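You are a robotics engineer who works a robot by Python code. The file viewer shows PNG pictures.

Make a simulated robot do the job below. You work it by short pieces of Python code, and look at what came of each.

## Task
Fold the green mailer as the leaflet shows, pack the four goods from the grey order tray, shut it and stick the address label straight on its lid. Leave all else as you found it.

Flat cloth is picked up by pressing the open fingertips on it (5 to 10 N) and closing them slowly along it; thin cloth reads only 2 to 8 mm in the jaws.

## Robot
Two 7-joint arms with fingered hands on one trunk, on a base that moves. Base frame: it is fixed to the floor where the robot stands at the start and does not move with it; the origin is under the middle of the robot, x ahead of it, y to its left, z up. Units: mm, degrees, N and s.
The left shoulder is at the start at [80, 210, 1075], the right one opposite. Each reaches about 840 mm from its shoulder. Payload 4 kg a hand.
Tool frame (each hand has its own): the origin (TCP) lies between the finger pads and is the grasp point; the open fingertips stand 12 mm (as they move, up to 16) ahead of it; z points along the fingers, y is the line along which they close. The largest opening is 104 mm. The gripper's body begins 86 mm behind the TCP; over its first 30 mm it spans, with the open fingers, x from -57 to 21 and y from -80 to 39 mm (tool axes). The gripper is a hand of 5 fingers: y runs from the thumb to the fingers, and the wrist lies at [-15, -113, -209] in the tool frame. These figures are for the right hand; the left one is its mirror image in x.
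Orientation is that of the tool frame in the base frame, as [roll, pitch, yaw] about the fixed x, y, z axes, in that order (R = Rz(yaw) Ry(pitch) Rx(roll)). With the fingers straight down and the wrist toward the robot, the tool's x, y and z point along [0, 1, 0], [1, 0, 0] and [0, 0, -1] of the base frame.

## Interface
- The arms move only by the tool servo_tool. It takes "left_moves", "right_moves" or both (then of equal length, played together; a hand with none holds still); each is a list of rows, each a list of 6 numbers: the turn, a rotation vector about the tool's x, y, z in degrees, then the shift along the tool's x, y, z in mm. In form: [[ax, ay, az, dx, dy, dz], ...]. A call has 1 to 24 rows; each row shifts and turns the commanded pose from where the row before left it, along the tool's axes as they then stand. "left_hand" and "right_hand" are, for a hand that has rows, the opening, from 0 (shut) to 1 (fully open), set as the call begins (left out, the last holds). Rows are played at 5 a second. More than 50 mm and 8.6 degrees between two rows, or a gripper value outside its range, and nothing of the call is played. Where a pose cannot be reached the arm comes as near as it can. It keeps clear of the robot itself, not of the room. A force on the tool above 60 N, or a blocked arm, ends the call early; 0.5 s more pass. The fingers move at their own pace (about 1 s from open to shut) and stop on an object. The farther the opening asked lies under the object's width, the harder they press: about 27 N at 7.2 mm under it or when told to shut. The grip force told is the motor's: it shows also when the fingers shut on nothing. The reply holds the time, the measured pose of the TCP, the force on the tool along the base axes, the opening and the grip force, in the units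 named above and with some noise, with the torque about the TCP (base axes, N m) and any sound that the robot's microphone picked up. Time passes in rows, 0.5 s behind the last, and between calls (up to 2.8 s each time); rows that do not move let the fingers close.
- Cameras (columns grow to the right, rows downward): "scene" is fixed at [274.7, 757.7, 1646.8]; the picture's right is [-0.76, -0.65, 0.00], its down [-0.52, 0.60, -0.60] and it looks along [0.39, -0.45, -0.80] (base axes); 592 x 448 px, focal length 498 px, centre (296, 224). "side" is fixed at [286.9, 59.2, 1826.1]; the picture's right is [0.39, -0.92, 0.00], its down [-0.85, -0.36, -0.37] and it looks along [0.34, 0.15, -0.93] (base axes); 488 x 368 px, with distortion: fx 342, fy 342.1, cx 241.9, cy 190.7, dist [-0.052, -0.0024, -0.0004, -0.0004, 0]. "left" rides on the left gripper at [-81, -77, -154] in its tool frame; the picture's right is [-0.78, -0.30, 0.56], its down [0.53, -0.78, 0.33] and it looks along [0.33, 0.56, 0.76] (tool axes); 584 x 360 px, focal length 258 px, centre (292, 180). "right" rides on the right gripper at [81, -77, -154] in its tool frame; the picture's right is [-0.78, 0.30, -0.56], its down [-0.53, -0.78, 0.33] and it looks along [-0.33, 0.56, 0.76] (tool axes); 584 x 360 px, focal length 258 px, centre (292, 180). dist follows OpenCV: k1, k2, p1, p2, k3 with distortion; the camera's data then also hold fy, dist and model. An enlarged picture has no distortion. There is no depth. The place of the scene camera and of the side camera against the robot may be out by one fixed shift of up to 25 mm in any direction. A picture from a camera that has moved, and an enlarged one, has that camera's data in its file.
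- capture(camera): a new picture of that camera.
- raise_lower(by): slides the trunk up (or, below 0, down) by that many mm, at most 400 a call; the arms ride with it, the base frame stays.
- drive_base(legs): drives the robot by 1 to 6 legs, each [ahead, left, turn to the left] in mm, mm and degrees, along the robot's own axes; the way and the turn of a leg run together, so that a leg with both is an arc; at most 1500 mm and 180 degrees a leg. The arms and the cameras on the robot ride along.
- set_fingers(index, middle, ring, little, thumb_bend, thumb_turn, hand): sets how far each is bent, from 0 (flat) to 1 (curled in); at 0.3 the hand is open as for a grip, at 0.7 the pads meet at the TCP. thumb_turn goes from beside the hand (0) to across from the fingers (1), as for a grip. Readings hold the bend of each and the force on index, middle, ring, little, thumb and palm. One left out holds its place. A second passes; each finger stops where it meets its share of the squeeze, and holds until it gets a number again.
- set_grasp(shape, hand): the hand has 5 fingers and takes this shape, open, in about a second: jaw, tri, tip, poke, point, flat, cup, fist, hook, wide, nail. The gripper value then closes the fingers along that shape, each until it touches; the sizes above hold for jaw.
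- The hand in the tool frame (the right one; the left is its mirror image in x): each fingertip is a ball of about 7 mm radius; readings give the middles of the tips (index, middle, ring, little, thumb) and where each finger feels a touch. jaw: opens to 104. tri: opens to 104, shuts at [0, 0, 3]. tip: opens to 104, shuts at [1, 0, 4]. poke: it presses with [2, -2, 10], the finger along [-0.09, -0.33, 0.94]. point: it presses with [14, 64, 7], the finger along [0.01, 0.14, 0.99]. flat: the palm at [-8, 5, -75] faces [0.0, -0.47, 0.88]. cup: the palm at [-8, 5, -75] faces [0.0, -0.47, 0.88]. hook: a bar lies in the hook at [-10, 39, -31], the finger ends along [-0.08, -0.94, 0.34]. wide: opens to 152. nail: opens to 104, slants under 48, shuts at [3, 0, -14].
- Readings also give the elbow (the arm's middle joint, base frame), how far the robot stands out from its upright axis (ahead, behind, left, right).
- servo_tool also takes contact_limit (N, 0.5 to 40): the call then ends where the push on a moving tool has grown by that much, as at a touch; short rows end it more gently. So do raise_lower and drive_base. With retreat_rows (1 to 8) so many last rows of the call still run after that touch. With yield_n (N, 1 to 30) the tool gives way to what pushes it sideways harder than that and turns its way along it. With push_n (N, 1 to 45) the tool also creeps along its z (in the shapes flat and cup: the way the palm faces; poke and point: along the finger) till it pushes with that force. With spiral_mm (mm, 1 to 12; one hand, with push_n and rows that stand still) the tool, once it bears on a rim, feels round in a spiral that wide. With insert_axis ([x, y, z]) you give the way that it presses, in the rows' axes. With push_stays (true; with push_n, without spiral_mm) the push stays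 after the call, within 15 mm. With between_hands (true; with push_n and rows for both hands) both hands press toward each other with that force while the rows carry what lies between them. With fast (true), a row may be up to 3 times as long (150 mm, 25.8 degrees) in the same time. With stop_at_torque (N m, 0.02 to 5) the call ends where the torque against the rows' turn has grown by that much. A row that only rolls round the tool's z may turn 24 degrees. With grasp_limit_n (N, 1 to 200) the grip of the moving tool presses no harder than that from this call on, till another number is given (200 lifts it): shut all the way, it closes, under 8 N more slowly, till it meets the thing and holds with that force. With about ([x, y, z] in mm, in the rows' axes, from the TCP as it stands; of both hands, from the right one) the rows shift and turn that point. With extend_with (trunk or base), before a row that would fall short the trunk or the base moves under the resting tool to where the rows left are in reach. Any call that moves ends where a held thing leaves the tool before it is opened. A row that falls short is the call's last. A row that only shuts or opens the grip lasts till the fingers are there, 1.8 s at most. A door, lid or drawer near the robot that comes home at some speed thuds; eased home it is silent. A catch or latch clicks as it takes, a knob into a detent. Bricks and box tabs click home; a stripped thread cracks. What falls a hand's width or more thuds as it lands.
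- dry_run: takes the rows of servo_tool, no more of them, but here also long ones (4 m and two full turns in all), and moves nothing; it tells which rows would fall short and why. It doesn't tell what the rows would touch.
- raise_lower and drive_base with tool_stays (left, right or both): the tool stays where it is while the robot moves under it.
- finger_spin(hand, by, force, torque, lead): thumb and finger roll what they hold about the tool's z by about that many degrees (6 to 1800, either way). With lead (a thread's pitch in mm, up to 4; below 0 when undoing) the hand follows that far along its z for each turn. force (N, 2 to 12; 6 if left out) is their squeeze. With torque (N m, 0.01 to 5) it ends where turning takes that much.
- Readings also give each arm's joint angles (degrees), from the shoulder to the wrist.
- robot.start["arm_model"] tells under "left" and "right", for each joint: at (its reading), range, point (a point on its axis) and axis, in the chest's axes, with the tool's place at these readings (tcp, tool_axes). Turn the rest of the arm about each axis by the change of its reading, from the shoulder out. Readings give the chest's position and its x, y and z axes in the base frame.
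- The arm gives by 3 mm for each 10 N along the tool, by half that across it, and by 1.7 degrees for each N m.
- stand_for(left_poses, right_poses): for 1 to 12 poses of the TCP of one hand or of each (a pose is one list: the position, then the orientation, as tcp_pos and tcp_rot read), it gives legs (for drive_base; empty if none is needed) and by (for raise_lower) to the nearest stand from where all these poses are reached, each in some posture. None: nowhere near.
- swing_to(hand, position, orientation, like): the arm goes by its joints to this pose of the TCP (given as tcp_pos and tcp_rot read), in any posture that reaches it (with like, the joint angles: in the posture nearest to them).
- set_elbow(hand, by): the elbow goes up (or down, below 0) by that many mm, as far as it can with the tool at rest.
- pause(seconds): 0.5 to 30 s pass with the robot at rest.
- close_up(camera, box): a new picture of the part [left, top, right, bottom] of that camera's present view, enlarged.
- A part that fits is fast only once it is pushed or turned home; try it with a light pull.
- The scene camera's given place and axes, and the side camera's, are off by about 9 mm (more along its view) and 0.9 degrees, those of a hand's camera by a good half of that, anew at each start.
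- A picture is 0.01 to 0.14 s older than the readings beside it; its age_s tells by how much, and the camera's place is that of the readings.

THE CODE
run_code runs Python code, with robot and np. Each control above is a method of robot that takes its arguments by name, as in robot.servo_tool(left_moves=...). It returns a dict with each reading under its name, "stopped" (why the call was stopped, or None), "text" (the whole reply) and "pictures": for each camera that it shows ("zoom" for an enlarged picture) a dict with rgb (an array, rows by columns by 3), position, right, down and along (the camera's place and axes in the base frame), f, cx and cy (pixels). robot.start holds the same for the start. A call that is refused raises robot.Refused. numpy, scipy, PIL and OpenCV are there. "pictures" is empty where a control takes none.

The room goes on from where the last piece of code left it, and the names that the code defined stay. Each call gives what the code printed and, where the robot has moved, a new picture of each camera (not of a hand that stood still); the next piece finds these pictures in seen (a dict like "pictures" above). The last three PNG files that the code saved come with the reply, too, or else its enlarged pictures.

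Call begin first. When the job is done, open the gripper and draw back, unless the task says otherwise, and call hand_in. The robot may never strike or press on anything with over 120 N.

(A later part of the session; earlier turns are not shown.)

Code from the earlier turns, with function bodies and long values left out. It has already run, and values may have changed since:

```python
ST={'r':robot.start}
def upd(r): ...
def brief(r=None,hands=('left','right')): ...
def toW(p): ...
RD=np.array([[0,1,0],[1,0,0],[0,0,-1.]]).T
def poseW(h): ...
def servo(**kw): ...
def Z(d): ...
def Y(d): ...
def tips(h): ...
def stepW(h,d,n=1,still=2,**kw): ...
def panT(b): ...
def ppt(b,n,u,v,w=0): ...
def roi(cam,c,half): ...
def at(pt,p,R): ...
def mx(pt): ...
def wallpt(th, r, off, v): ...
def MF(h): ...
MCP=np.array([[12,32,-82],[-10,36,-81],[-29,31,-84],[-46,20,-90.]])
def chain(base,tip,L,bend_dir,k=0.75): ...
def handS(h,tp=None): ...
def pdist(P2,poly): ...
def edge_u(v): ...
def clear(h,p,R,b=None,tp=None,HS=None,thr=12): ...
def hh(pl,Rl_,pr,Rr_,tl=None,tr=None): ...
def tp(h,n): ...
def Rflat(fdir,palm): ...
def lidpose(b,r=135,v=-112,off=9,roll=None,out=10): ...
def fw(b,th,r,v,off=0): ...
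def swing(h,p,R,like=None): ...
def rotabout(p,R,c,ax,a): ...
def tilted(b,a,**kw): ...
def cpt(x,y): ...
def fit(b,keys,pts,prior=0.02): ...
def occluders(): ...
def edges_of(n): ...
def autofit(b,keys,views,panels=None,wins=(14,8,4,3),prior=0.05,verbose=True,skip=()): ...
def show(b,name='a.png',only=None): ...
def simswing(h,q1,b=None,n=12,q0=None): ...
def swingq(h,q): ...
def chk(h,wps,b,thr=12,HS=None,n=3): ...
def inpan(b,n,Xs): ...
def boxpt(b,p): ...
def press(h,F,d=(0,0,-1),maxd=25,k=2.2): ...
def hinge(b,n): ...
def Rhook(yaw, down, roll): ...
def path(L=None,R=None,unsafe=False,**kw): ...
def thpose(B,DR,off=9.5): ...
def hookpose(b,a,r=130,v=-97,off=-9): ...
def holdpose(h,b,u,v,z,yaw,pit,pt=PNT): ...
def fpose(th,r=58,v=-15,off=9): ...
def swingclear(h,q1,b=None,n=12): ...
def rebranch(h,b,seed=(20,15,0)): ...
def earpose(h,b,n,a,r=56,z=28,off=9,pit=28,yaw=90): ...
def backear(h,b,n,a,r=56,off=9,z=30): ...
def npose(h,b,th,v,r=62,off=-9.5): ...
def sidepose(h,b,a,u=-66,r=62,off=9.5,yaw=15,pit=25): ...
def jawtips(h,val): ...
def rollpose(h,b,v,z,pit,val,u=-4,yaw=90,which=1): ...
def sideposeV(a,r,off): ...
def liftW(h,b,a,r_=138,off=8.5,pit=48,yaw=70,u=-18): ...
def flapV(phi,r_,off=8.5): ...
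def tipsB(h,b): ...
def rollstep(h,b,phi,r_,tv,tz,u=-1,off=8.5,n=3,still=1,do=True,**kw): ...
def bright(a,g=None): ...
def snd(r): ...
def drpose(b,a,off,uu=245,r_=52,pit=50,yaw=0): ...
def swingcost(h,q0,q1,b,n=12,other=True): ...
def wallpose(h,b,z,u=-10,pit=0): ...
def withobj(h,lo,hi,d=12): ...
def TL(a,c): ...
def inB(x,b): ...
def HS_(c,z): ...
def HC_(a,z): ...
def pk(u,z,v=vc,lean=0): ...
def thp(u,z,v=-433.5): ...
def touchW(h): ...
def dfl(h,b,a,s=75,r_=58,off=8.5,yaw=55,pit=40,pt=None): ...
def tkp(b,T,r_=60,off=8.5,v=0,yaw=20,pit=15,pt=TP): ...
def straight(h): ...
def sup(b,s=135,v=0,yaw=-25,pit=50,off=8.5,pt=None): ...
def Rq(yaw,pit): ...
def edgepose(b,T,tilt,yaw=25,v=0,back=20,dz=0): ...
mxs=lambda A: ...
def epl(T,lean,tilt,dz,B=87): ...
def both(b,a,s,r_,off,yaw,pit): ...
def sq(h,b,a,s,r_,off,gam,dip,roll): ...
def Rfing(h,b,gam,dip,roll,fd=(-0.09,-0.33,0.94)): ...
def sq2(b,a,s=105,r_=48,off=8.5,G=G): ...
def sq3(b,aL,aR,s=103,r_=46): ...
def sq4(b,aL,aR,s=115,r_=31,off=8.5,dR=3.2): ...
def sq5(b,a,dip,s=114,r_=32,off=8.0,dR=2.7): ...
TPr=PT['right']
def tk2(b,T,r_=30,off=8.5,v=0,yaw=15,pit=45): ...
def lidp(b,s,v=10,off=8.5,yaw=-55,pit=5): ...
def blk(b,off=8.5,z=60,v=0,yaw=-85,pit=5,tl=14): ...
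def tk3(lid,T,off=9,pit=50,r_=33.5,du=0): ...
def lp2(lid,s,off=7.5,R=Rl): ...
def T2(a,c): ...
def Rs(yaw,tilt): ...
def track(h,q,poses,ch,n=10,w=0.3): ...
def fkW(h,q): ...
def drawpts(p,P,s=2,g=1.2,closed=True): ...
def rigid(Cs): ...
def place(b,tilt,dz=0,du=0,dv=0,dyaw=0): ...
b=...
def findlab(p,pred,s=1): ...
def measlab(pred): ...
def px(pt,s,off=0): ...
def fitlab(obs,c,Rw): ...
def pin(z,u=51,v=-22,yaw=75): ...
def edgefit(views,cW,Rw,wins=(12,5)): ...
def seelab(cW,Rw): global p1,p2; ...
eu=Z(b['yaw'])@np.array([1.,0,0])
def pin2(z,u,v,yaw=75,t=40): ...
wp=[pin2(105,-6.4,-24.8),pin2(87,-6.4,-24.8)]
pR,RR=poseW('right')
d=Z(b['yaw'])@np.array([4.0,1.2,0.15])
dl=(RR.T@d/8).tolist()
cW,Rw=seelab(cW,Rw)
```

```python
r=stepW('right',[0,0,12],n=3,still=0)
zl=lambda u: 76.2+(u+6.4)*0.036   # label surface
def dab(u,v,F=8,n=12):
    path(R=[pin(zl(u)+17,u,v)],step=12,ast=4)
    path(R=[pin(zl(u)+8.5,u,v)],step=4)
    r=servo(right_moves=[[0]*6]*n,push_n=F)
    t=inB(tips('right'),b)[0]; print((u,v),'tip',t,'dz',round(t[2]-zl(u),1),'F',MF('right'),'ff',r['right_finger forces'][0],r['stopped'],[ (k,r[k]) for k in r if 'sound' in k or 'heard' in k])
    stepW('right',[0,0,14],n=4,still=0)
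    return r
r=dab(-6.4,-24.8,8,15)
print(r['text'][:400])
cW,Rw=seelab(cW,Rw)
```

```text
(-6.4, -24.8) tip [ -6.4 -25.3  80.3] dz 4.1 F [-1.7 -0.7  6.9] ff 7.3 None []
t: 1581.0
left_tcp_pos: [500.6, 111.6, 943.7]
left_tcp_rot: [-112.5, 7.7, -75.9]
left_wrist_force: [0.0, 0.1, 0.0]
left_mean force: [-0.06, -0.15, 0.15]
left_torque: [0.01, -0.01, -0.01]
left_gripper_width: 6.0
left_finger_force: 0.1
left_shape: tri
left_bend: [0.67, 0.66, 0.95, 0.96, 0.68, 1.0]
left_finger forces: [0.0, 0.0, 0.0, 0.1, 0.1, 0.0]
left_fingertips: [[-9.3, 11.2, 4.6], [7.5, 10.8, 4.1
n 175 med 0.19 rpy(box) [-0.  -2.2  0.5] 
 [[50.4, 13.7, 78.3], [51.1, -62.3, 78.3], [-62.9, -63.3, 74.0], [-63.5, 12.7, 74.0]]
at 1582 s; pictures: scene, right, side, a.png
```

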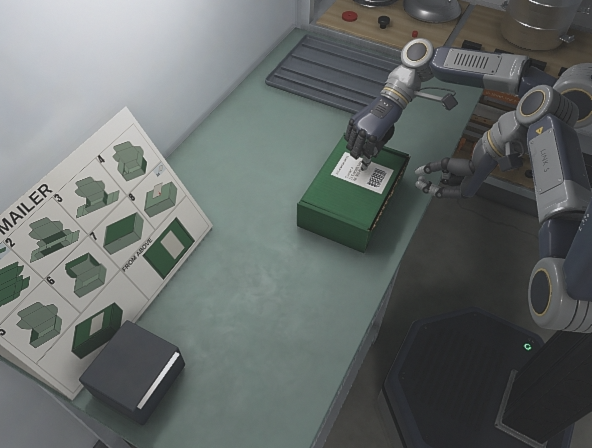

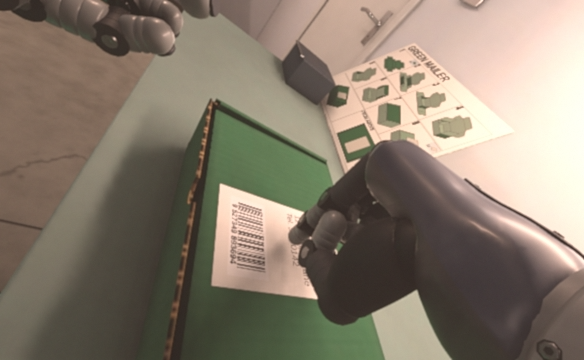

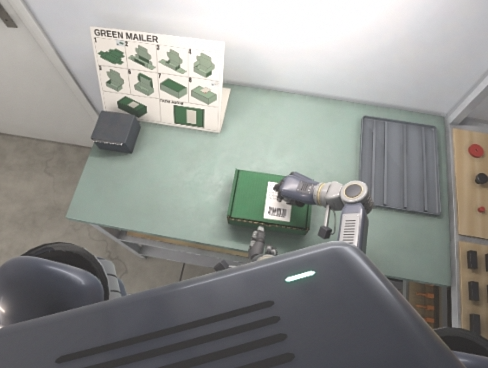

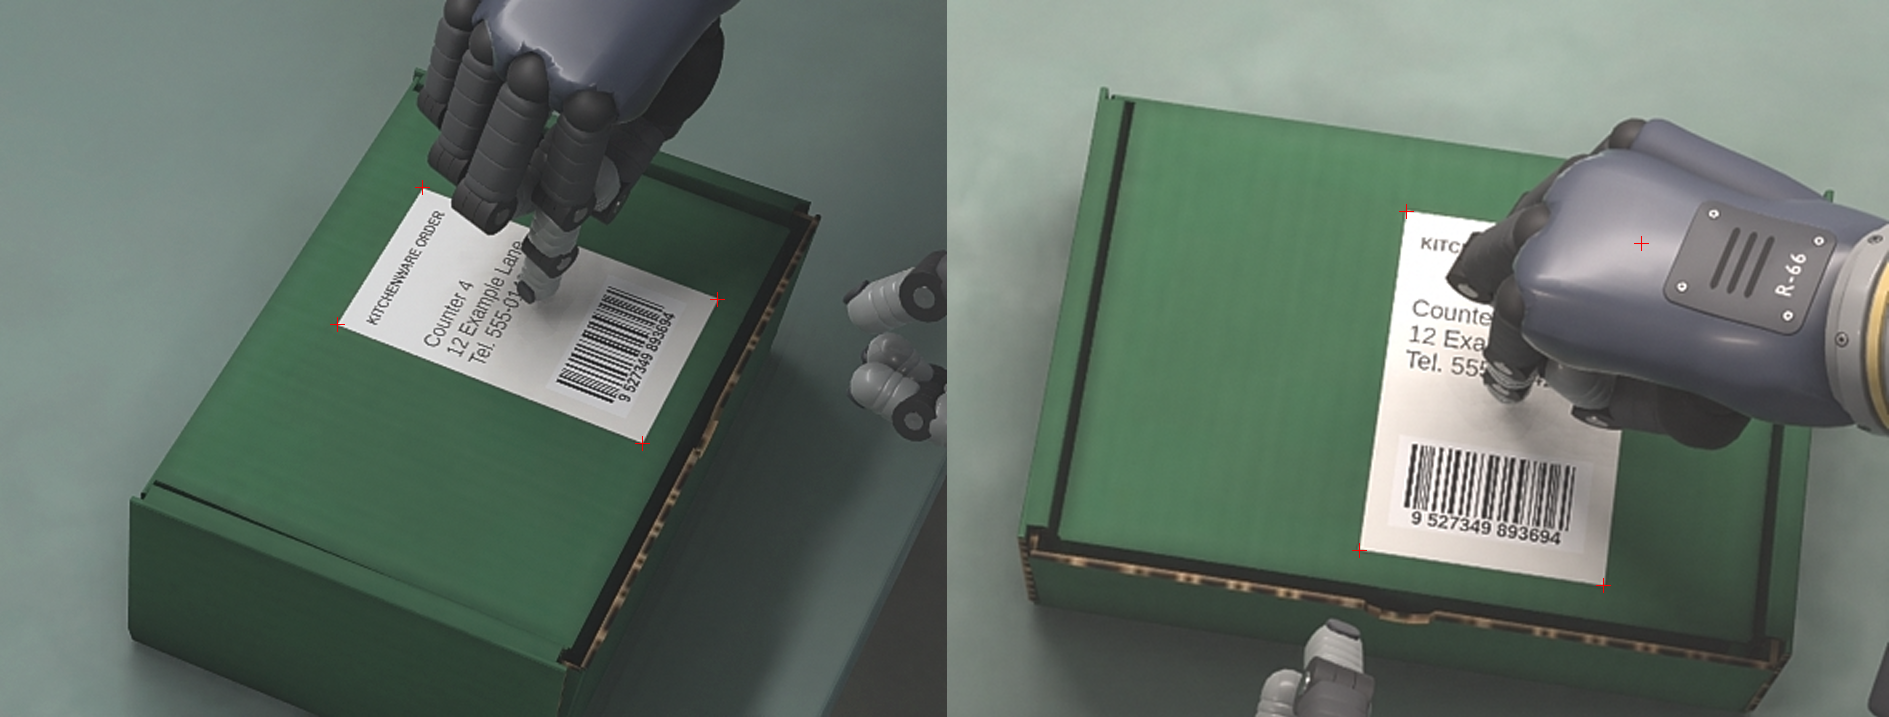

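```python
pts=[(41,-24.4),(41,4),(17,4),(-6,4),(-30,4),(-54,3.5),(-54,-25.2),(-54,-53.5),(-30,-53.5),(-6,-53),(17,-53),(41,-53),(17,-24.6),(-30,-25)]
print([hh(*poseW('left'),*pin(zl(u)+5,u,v))[0] for u,v in pts])
print(chk('right',[pin(zl(u)+9,u,v) for u,v in pts],b,thr=3,n=1))
for u,v in pts[:7]:
    r=dab(u,v,8,12)
    if r['stopped']: break
cW,Rw=seelab(cW,Rw)
```

```text
[np.float64(124.3), np.float64(102.1), np.float64(88.1), np.float64(73.3), np.float64(60.4), np.float64(39.6), np.float64(53.5), np.float64(72.1), np.float64(89.7), np.float64(108.6), np.float64(128.0), np.float64(145.5), np.float64(108.9), np.float64(73.2)]
right every row is in reach | {'lid': (-0.1, 'idx3', [-24.0, 26.0, 86.0])}
True
(41, -24.4) tip [ 41.7 -24.9  82.3] dz 4.4 F [-1.4 -0.5  6.8] ff 7.5 None []
(41, 4) tip [39.8  2.4 82. ] dz 4.1 F [-1.8  0.   7.1] ff 7.7 None []
(17, 4) tip [16.9  7.  82.4] dz 5.4 F [-2.4 -1.3  7.5] ff 7.9 None []
(-6, 4) tip [-5.   3.2 81.8] dz 5.6 F [-2.2 -0.2  7. ] ff 6.8 None []
(-30, 4) tip [-29.6   4.8  80.2] dz 4.8 F [-1.8 -0.2  6.8] ff 7.6 None []
(-54, 3.5) tip [-55.6   3.   79.4] dz 4.9 F [-2.  -0.1  6.9] ff 7.9 None []
(-54, -25.2) tip [-53.1 -24.4  78.8] dz 4.3 F [-1.7 -0.2  7.2] ff 8.3 None []
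n 182 med 0.16 rpy(box) [-0.1 -2.   0.5] 
 [[51.3, 13.7, 78.2], [51.9, -62.3, 78.3], [-62.0, -63.2, 74.2], [-62.7, 12.8, 74.2]]
at 1625 s; pictures: scene, right, side, a.png
```

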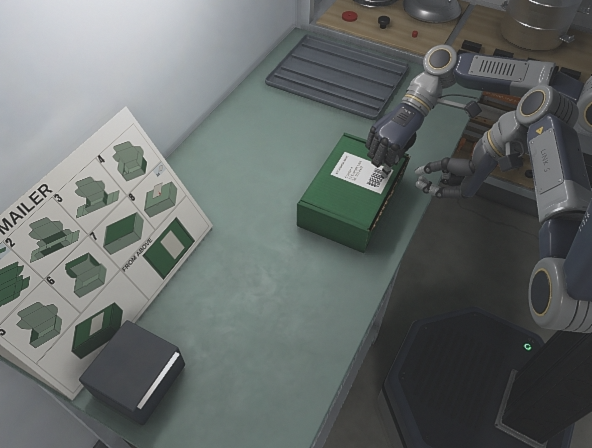

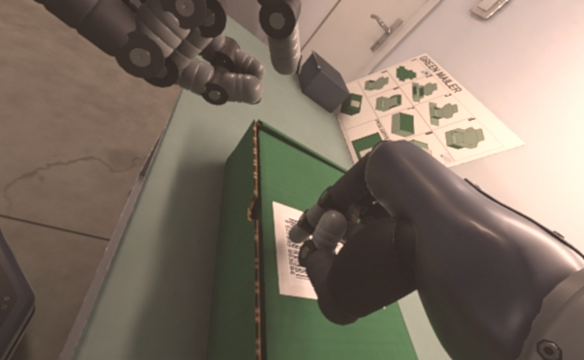

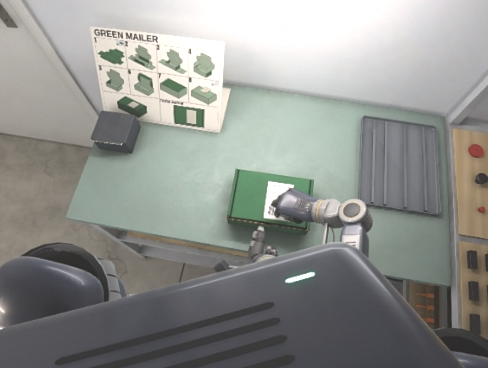

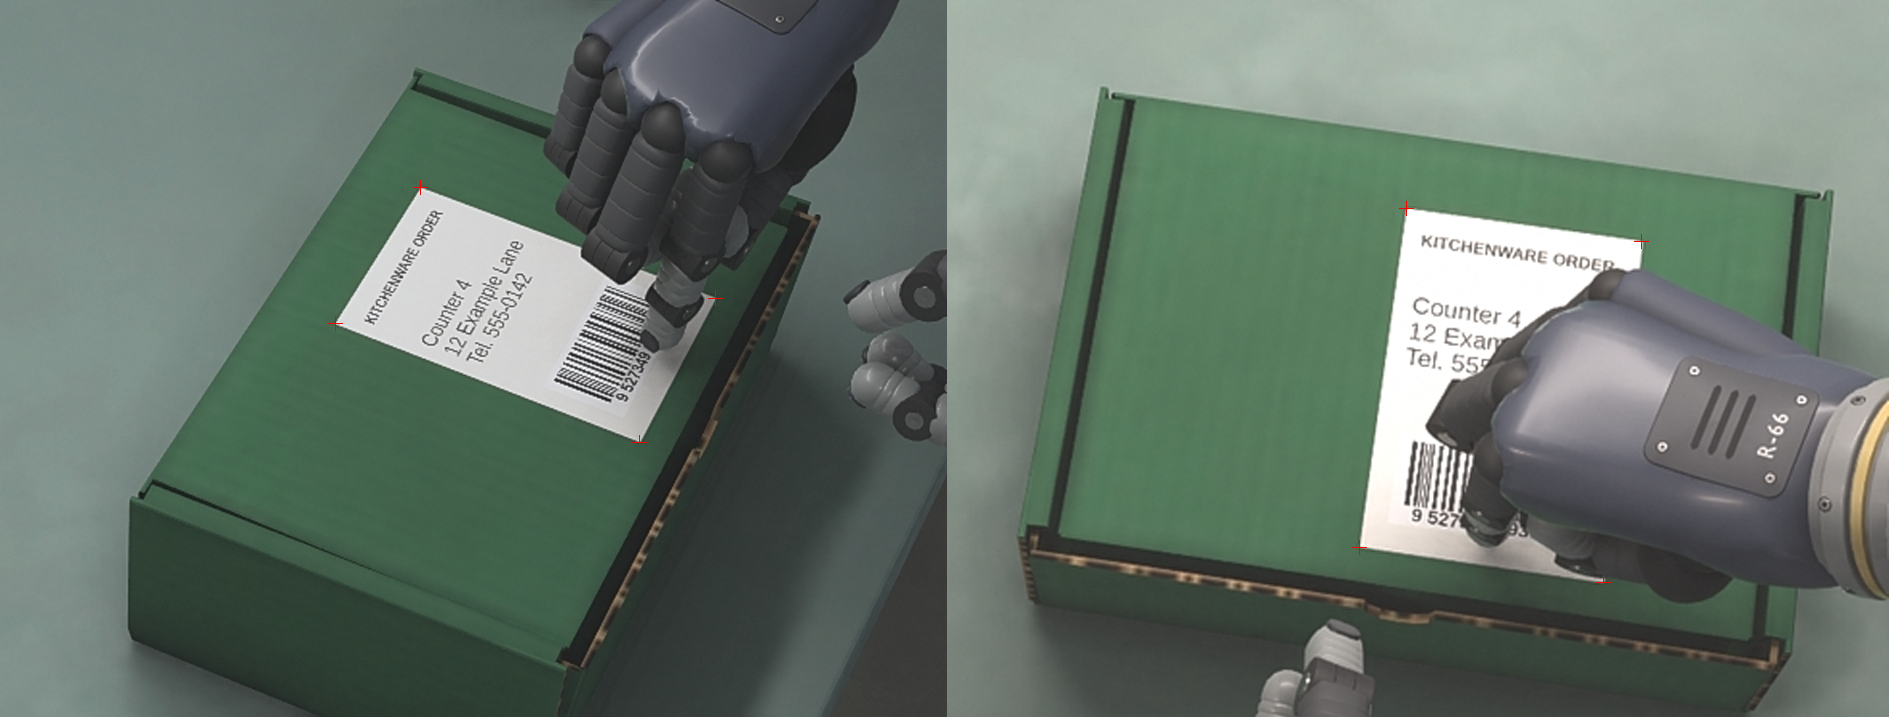

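```python
def pin3(z,u,v,th=14,yaw=75): return at(TPr,boxpt(b,(u,v,z)),Z(b['yaw'])@Y(th)@Z(yaw)@Y(-19)@RD)
print(chk('right',[pin3(zl(u)+9,u,v) for u,v in pts[7:]],b,thr=3,n=1))
def dab(u,v,F=8,n=12,th=14):
    path(R=[pin3(zl(u)+17,u,v,th)],step=12,ast=4)
    path(R=[pin3(zl(u)+8,u,v,th)],step=4)
    r=servo(right_moves=[[0]*6]*n,push_n=F)
    t=inB(tips('right'),b)[0]; print((u,v),'tip',t,'dz',round(t[2]-zl(u),1),'F',MF('right'),'ff',r['right_finger forces'][0],r['stopped'],[ (k,r[k]) for k in r if 'sound' in k or 'heard' in k])
    stepW('right',[0,0,14],n=4,still=0)
    return r
for u,v in [(-52,-53.5),(-29,-53.5),(-5,-53)]:
    r=dab(u,v,8,12)
    if r['stopped']: break
cW,Rw=seelab(cW,Rw)
```

```text
right every row is in reach | {'lid': (0.2, 'idx3', [-20.0, -30.0, 85.0])}
True
(-52, -53.5) tip [-53.6 -53.9  79.7] dz 5.1 F [-0.1 -0.2  7.5] ff 9.6 None []
(-29, -53.5) tip [-28.  -50.7  80.1] dz 4.7 F [0.5 0.5 7.3] ff 9.0 None []
(-5, -53) tip [ -5.8 -53.8  81.4] dz 5.1 F [-2.3 -0.6  8.2] ff 9.1 None []
n 200 med 0.19 rpy(box) [-0.1 -2.1  0.5] 
 [[51.4, 13.8, 78.3], [52.1, -62.2, 78.4], [-61.8, -63.3, 74.3], [-62.5, 12.7, 74.1]]
at 1643 s; pictures: scene, right, side, a.png
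```

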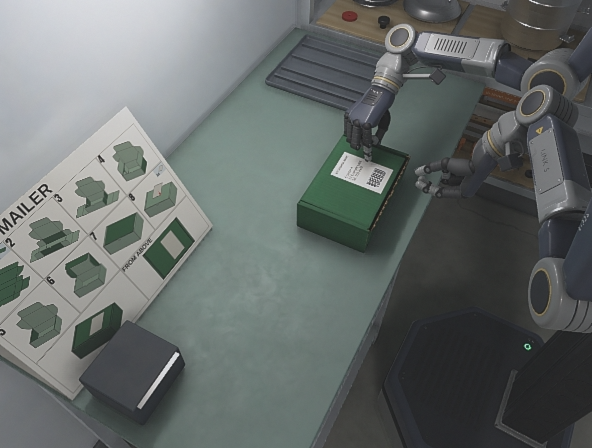

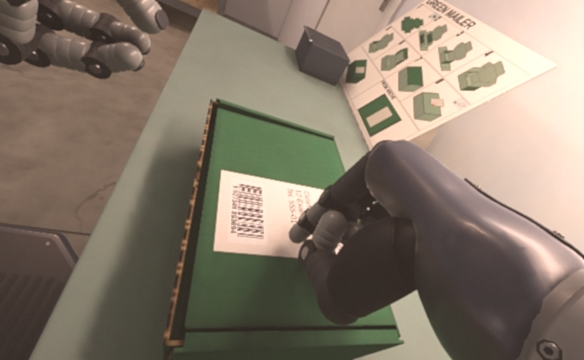

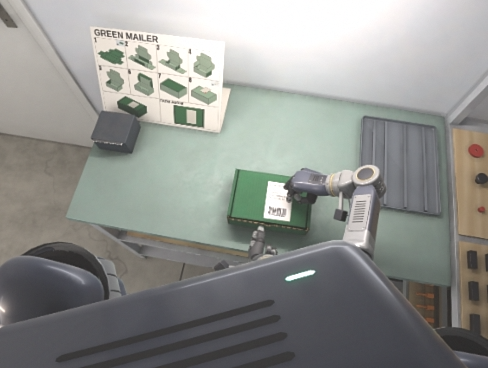

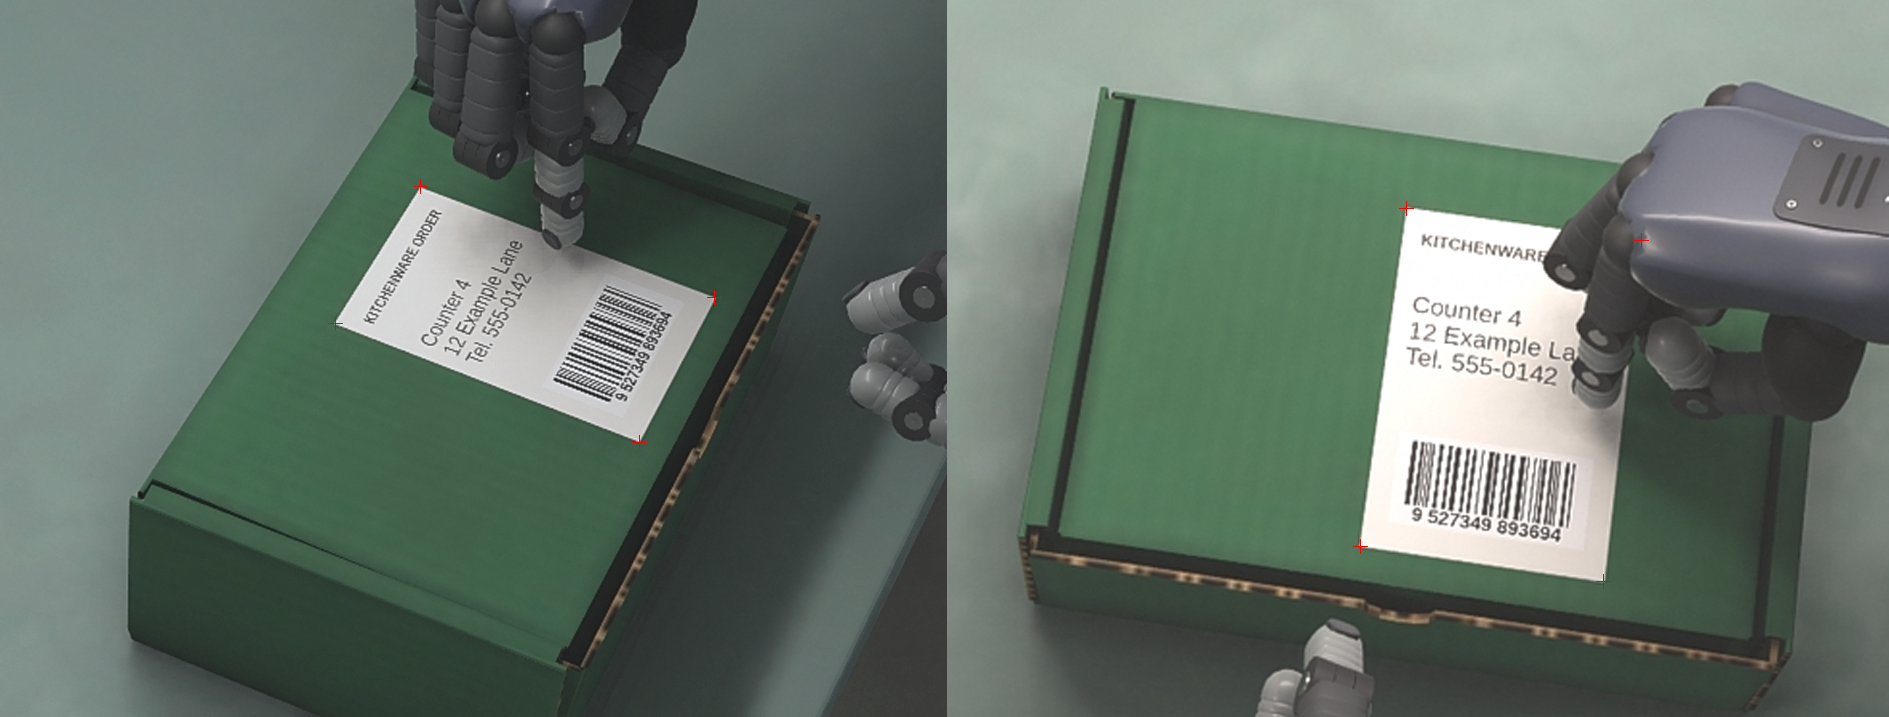

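```python
for u,v in [(18,-53),(42,-53),(18,-24.6),(-29,-25)]:
    r=dab(u,v,8,12,th=20)
    if r['stopped']: break
cW,Rw=seelab(cW,Rw); brief()
```

```text
(18, -53) tip [ 18.  -52.   82.7] dz 5.6 F [-0.5  0.6  7.2] ff 9.3 None []
(42, -53) tip [ 38.8 -53.4  83. ] dz 5.1 F [-0.6  0.4  7.2] ff 7.7 None []
(18, -24.6) tip [ 15.8 -23.7  81.7] dz 4.6 F [-1.   0.4  7.6] ff 8.7 None []
(-29, -25) tip [-29.4 -25.4  81. ] dz 5.6 F [-0.7  0.3  7.8] ff 7.2 None []
n 164 med 0.19 rpy(box) [ 0.  -2.1  0.5] 
 [[51.5, 13.7, 78.3], [52.1, -62.2, 78.3], [-61.8, -63.2, 74.1], [-62.5, 12.8, 74.1]]
L W [-104.6   39.1  162.3] rot [-112.6    7.7  -75.9] F [ 0.5  0.2 -0.1] w 6.0 ff [0.0, 0.1, 0.0, 0.1, 0.0, 0.0] j [-58, -3, -8, 99, -32, -91, -114]
R W [ 3.6 -2.9 93.8] rot [166.2 -19.1 177.7] F [-0.6 -0.4  0.4] w 0.0 ff [0.0, 0.0, 0.1, 0.0, 0.0, 0.0] j [-16, 23, 25, 55, 43, -86, -80]
at 1667 s; pictures: scene, right, side, a.png
```

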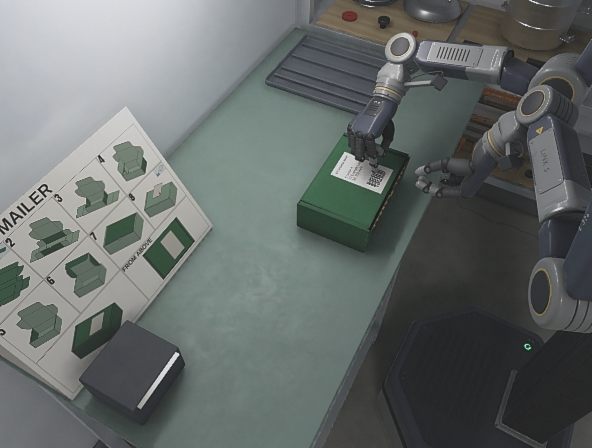

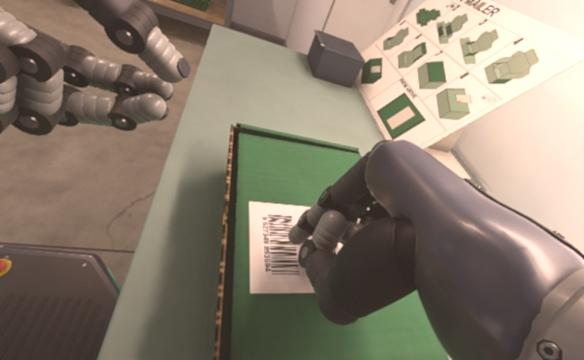

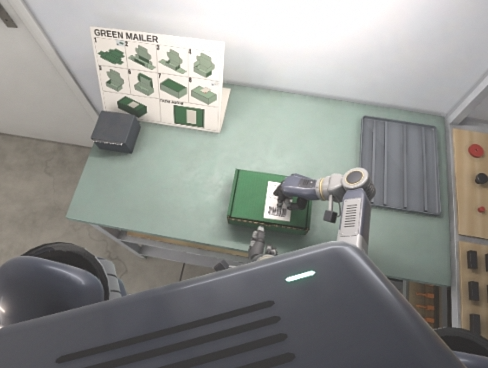

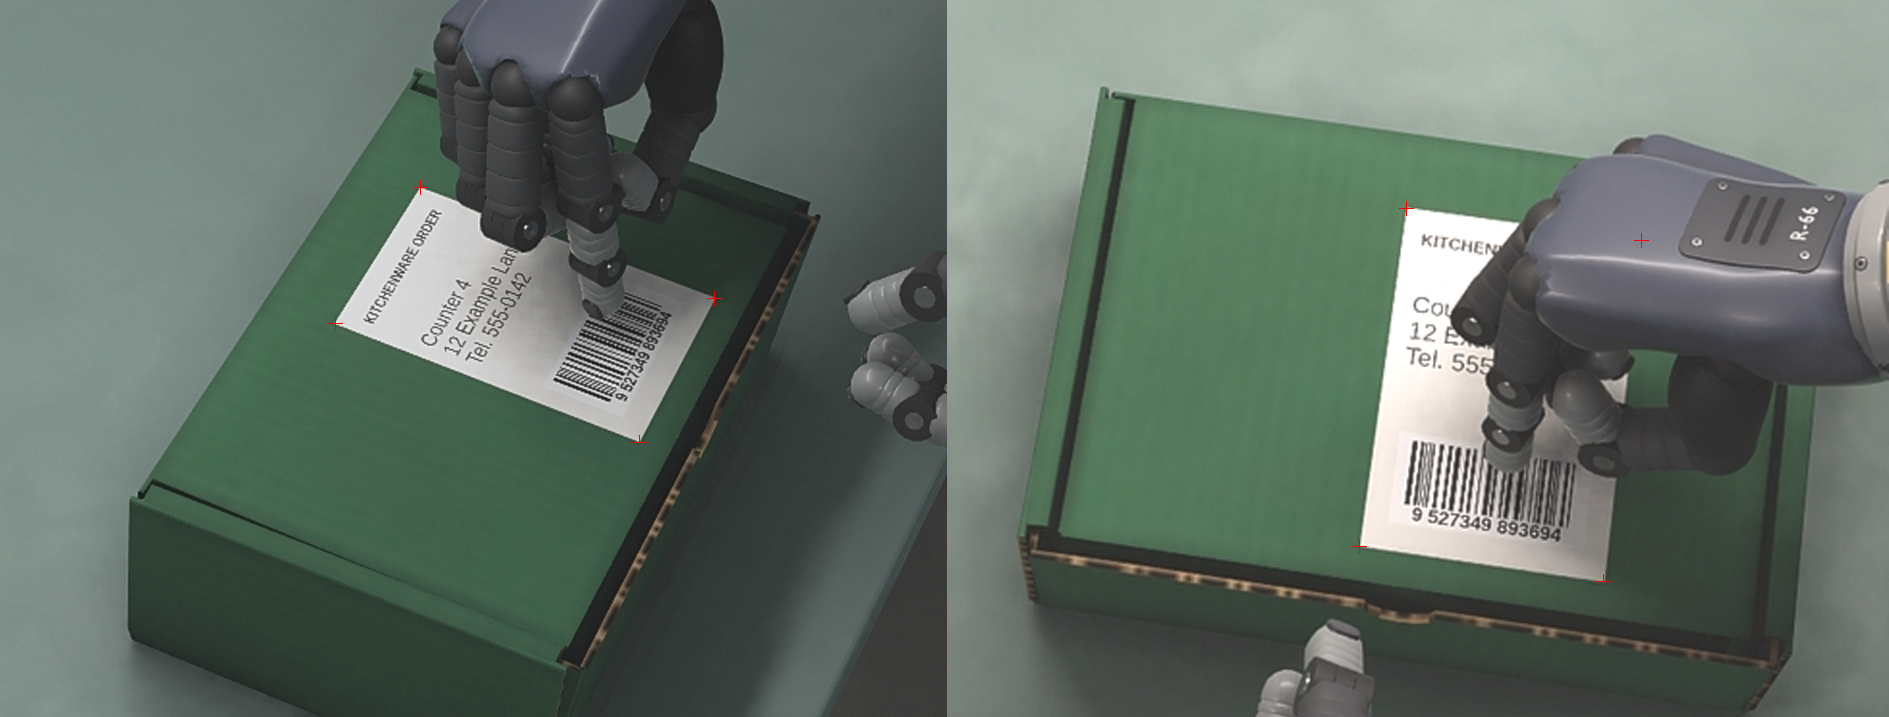

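```python
path(R=[pin2(zl(-5)+18,-5,-24.8,t=38)],step=12,ast=4)
path(R=[pin2(zl(-5)+8,-5,-24.8,t=38)],step=4)
r=servo(right_moves=[[0]*6]*12,push_n=4); print('pressed',inB(tips('right'),b)[0],MF('right'),r['right_finger forces'])
pR,RR=poseW('right'); d=Z(b['yaw'])@np.array([-5.0,0,-0.15]); dl=(RR.T@d/8).tolist()
r=servo(right_moves=[[0,0,0,*dl]]*8+[[0]*6]*4,push_n=4)
print('rubbed',inB(tips('right'),b)[0], MF('right'),r['right_finger forces'], ST['r']['right_touch'])
cW,Rw=seelab(cW,Rw)
```

```text
pressed [ -4.  -21.   78.4] [-0.4 -0.4  2.6] [4.2, 0.0, 0.1, 0.0, 0.0, 0.1]
rubbed [ -6.1 -21.5  80.1] [ 0.8 -0.3  4.1] [4.8, 0.0, 0.0, 0.0, 0.1, 0.1] [[2.2, -0.2, 7.2], None, None, None, None]
n 177 med 0.19 rpy(box) [-0.  -2.2  0.5] 
 [[51.4, 13.8, 78.3], [52.1, -62.2, 78.3], [-61.8, -63.2, 73.9], [-62.5, 12.8, 73.9]]
at 1675 s; pictures: scene, right, side, a.png
```

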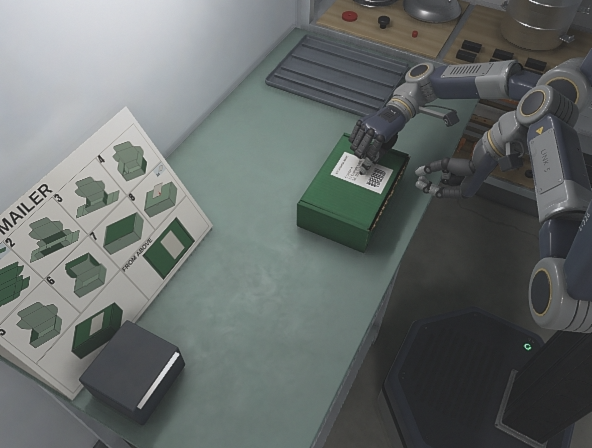

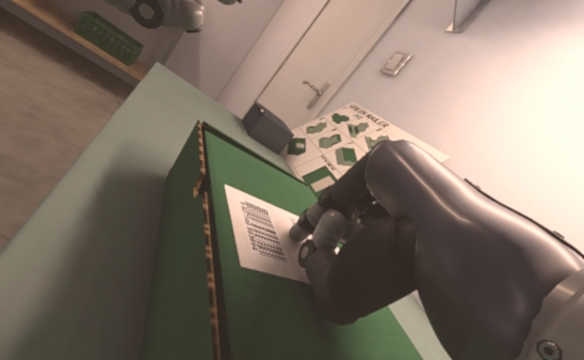

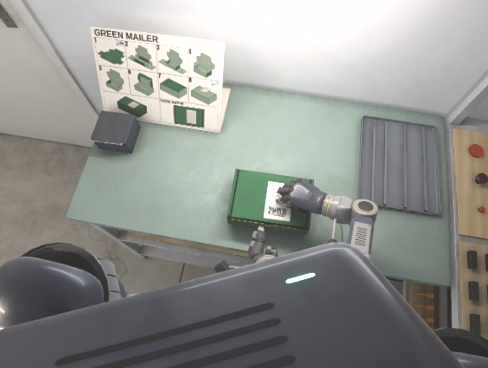

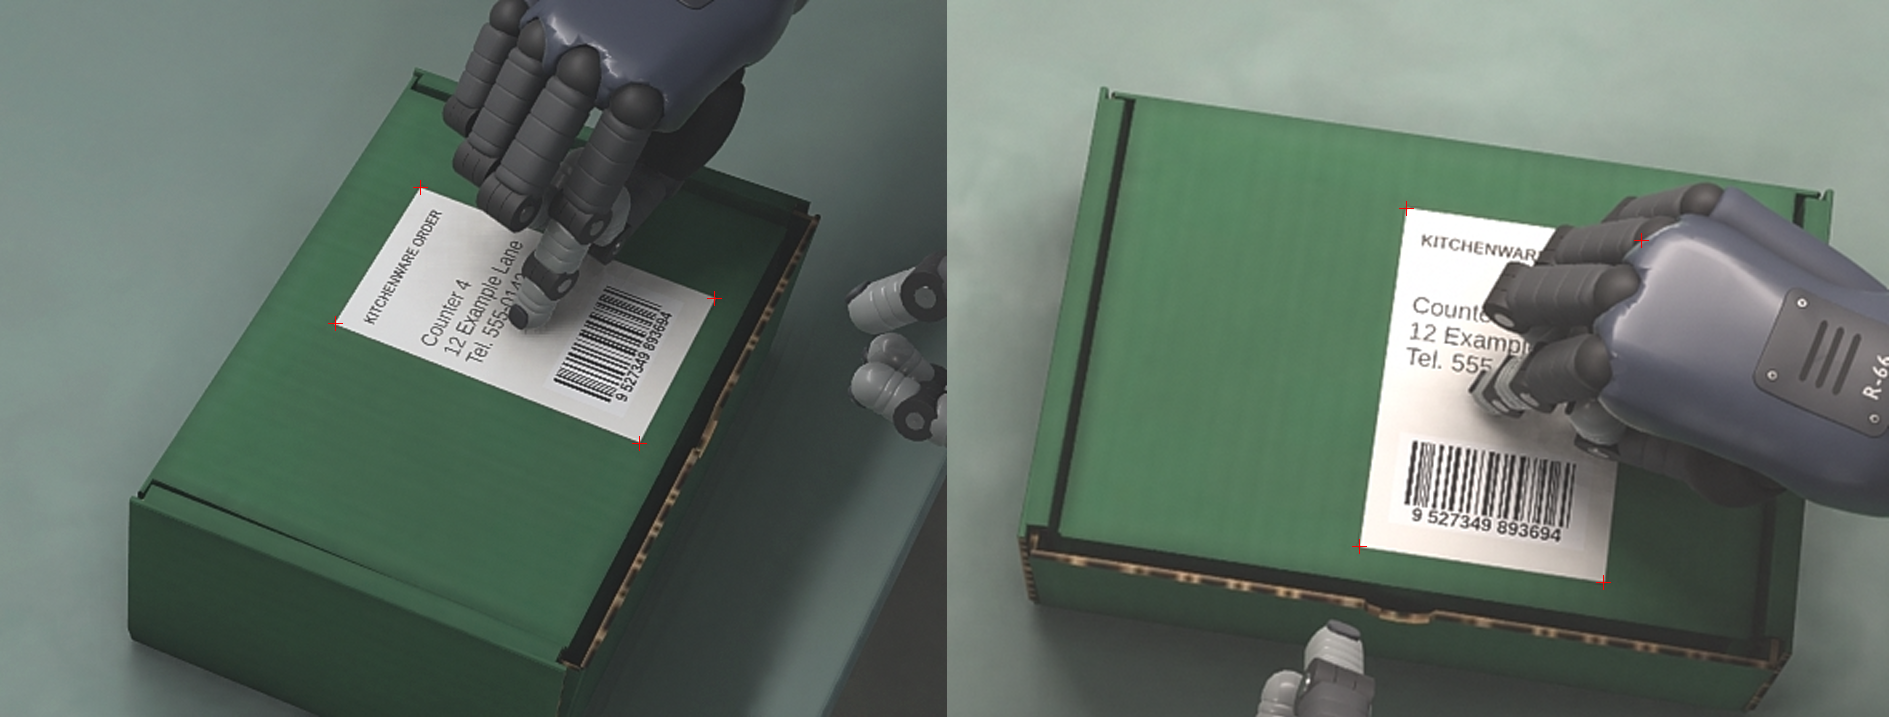

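```python
pR,RR=poseW('right'); d=Z(b['yaw'])@np.array([-8.0,0,-0.25]); dl=(RR.T@d/10).tolist()
r=servo(right_moves=[[0]*6]*3+[[0,0,0,*dl]]*10+[[0]*6]*3,push_n=4)
print('rubbed',inB(tips('right'),b)[0], MF('right'),r['right_finger forces'], ST['r']['right_touch'])
cW,Rw=seelab(cW,Rw)
```

```text
rubbed [-21.  -30.2  80.5] [1.1 1.5 7.1] [7.6, 0.0, 0.0, 0.0, 0.1, 0.0] [[9.0, -8.2, 7.3], None, None, None, None]
n 183 med 0.18 rpy(box) [ 0.  -2.3  0.5] 
 [[50.4, 13.8, 78.4], [51.1, -62.2, 78.4], [-62.8, -63.2, 73.9], [-63.5, 12.8, 73.9]]
at 1679 s; pictures: scene, right, side, a.png
```

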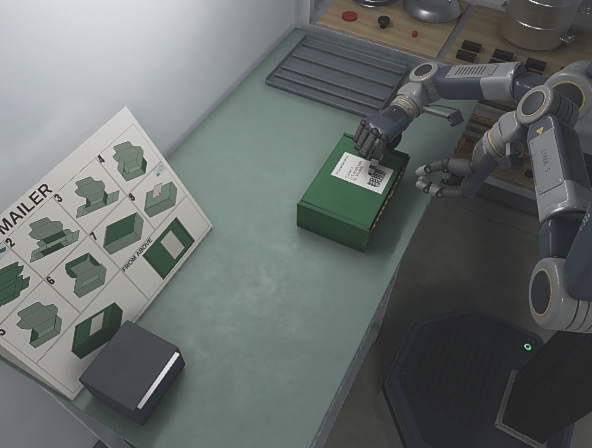

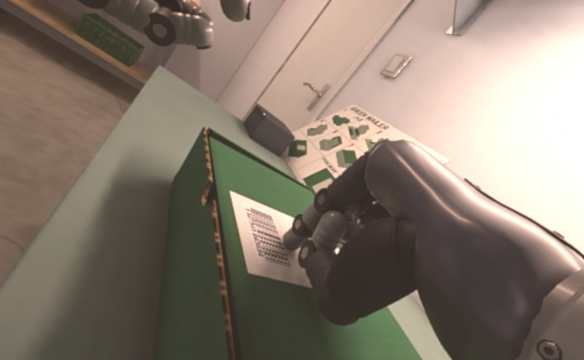

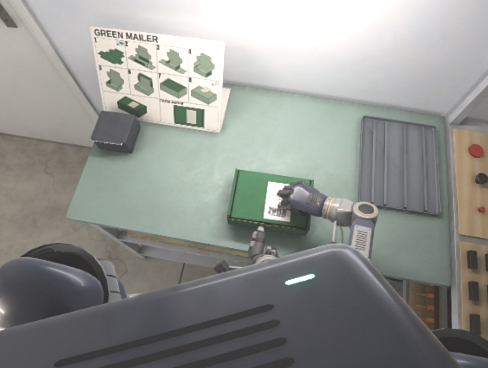

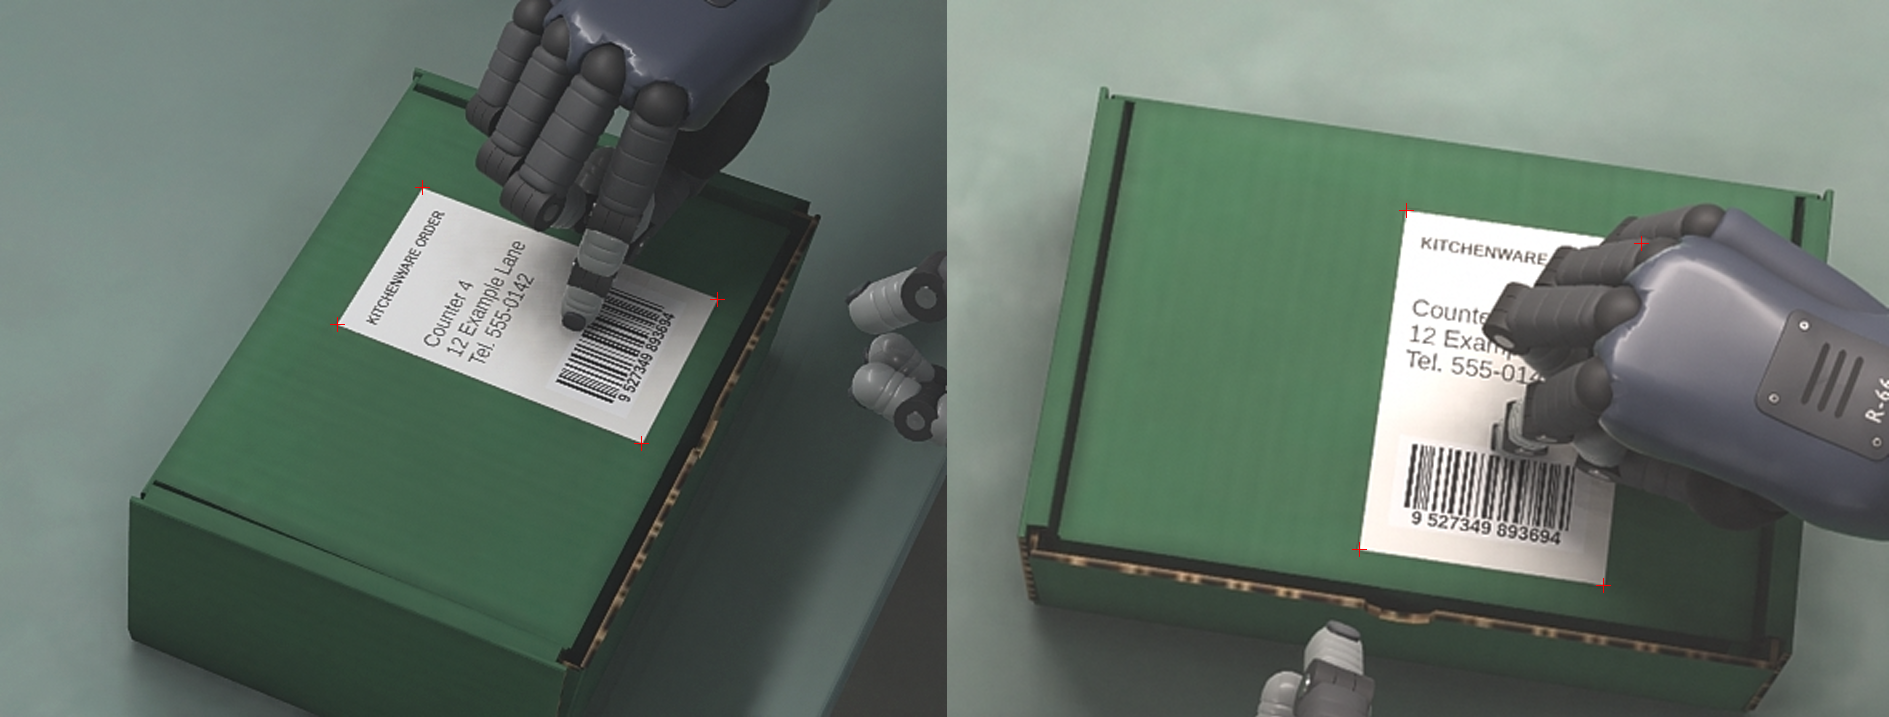

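```python
r=stepW('right',[0,0,20],n=4,still=0)
r=path(R=[(boxpt(b,(0,-70,200)),Z(b['yaw']+85)@Y(-20)@RD)],step=20,ast=5)
r=upd(robot.set_grasp(shape='flat',hand='right')); brief()
print(ST['r']['right_fingertips'], MCP)
cW,Rw=seelab(cW,Rw)
```

```text
L W [-104.7   39.   162.3] rot [-112.6    7.7  -75.9] F [ 0.   0.1 -1.2] w 6.0 ff [0.0, 0.1, 0.1, 0.0, 0.1, 0.1] j [-58, -3, -8, 99, -32, -91, -114]
R W [ 33.6 -41.3 201.1] rot [ 159.8   -0.1 -171.6] F [-0.5  0.1  0. ] w 0.0 ff [0.0, 0.0, 0.0, 0.1, 0.1, 0.0] j [-11, 24, 24, 73, 48, -100, -90]
[[11.2, 95.7, -23.3], [-10.8, 98.9, -13.0], [-30.3, 89.2, -15.7], [-55.7, 68.5, -30.5], [43.3, 54.2, -46.4]] [[ 12.  32. -82.]
 [-10.  36. -81.]
 [-29.  31. -84.]
 [-46.  20. -90.]]
n 234 med 0.2 rpy(box) [-0.2 -2.1  0.5] 
 [[50.5, 13.6, 78.2], [51.1, -62.4, 78.4], [-62.8, -63.3, 74.2], [-63.4, 12.7, 74.0]]
at 1683 s; pictures: scene, right, side, a.png
```

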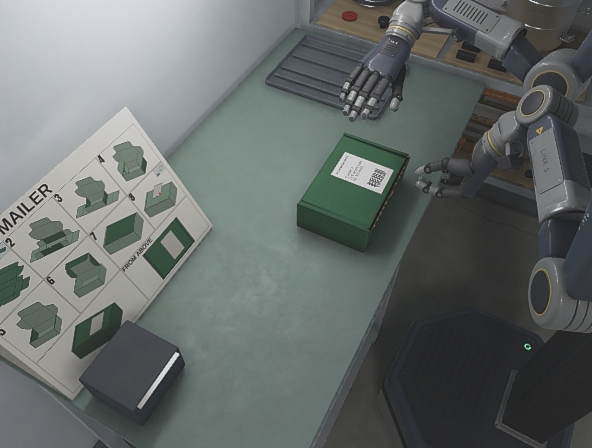

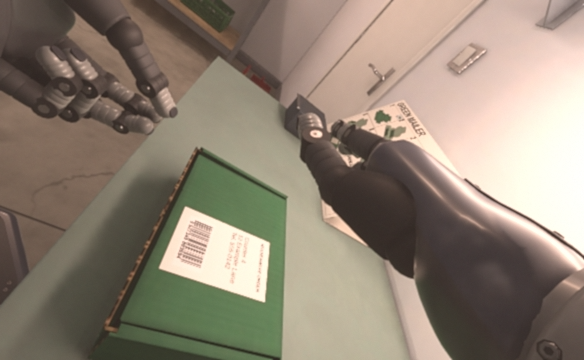

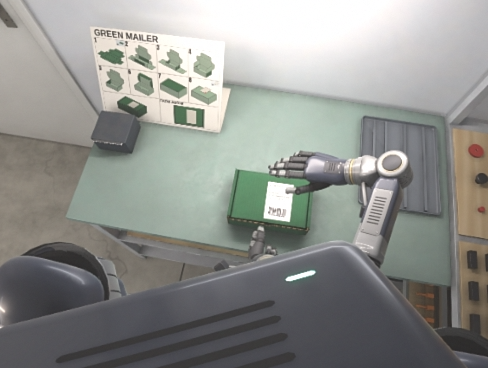

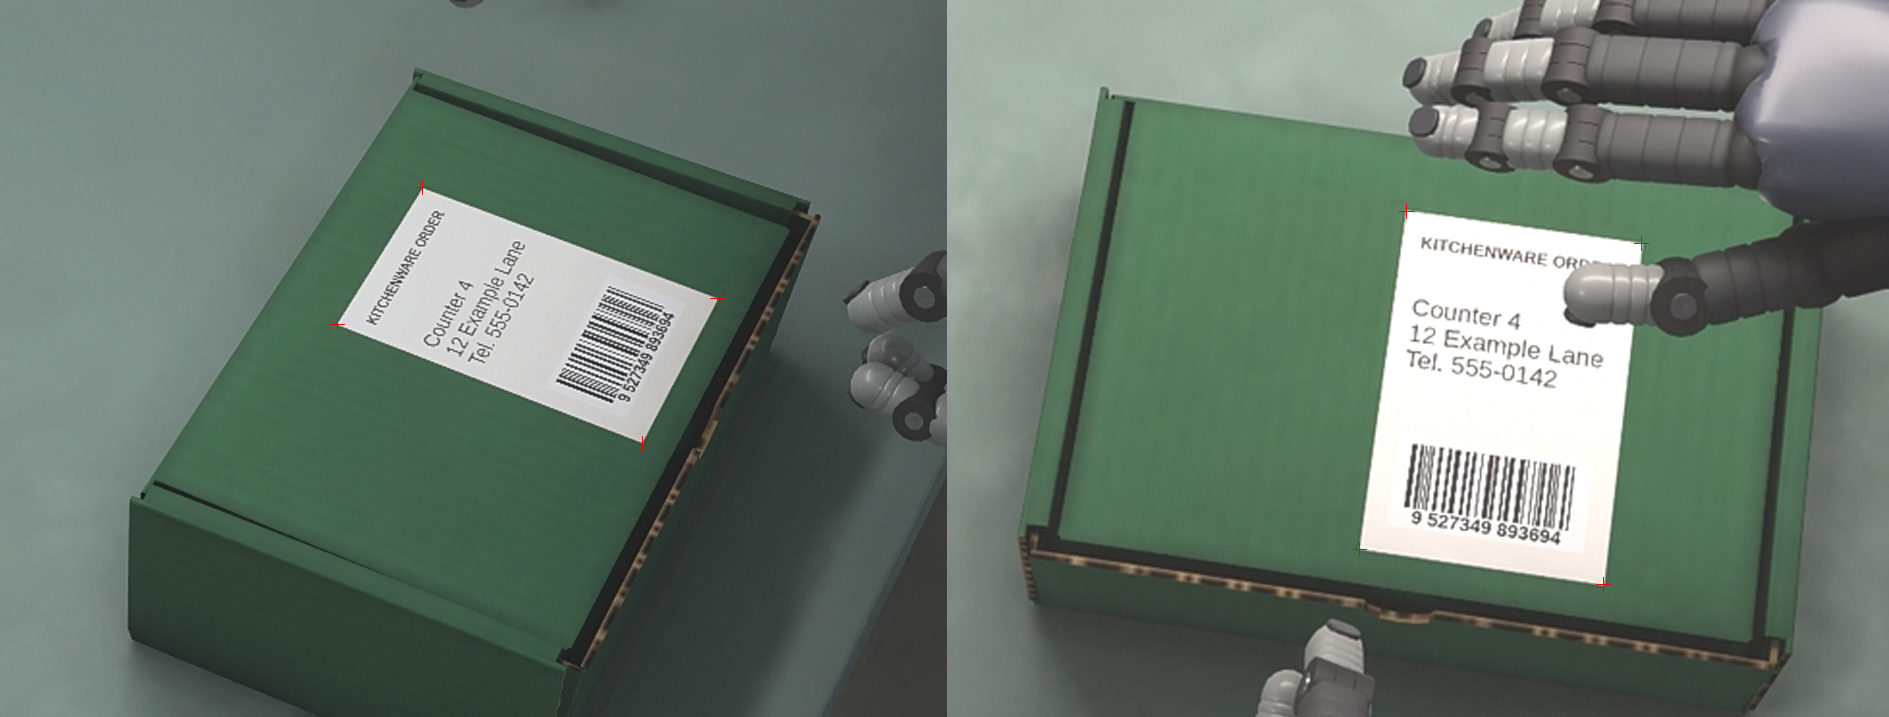

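```python
TF=np.array([-20.5,94,-14.3])
def flatp(z,u,v,t=20,yaw=85): return at(TF,boxpt(b,(u,v,z)),Z(b['yaw']+yaw)@Y(-t)@RD)
wp=[flatp(110,-6,-22),flatp(zl(-6)+11,-6,-22)]
ok=chk('right',wp,b,thr=20); print(hh(*poseW('left'),*wp[1]))
if ok:
    path(R=[wp[0]],step=20); path(R=[wp[1]],step=5)
    r=servo(right_moves=[[0]*6]*16,push_n=1.5); print('touch',inB(tips('right'),b)[1:3],MF('right'),r['right_finger forces'],r['right_touch'])
    cW,Rw=seelab(cW,Rw)
```

```text
right every row is in reach | {'lid': (2.7, 'rng3', [1.0, -78.0, 42.0]), 'F': (8.7, 'th2', [1.0, -78.0, 42.0]), 'T': (11.2, 'th2', [1.0, -78.0, 42.0]), 'SR': (11.3, 'th1', [1.0, -78.0, 42.0]), 'PR': (10.9, 'th2', [1.0, -78.0, 42.0]), 'IR': (10.9, 'th2', [1.0, -78.0, 42.0]), 'eFR': (15.0, 'th2', [1.0, -78.0, 42.0]), 'DR': (14.3, 'th2', [1.0, -78.0, 42.0])}
(np.float64(92.6), 'mid3', 'th3')
Traceback (most recent call last):
  File "code281", line 7, in <module>
    r=servo(right_moves=[[0]*6]*16,push_n=1.5); print('touch',inB(tips('right'),b)[1:3],MF('right'),r['right_finger forces'],r['right_touch'])
                                                                                                                             ~^^^^^^^^^^^^^^^
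KeyError: 'right_touch'
at 1690 s; pictures: scene, right, side
```

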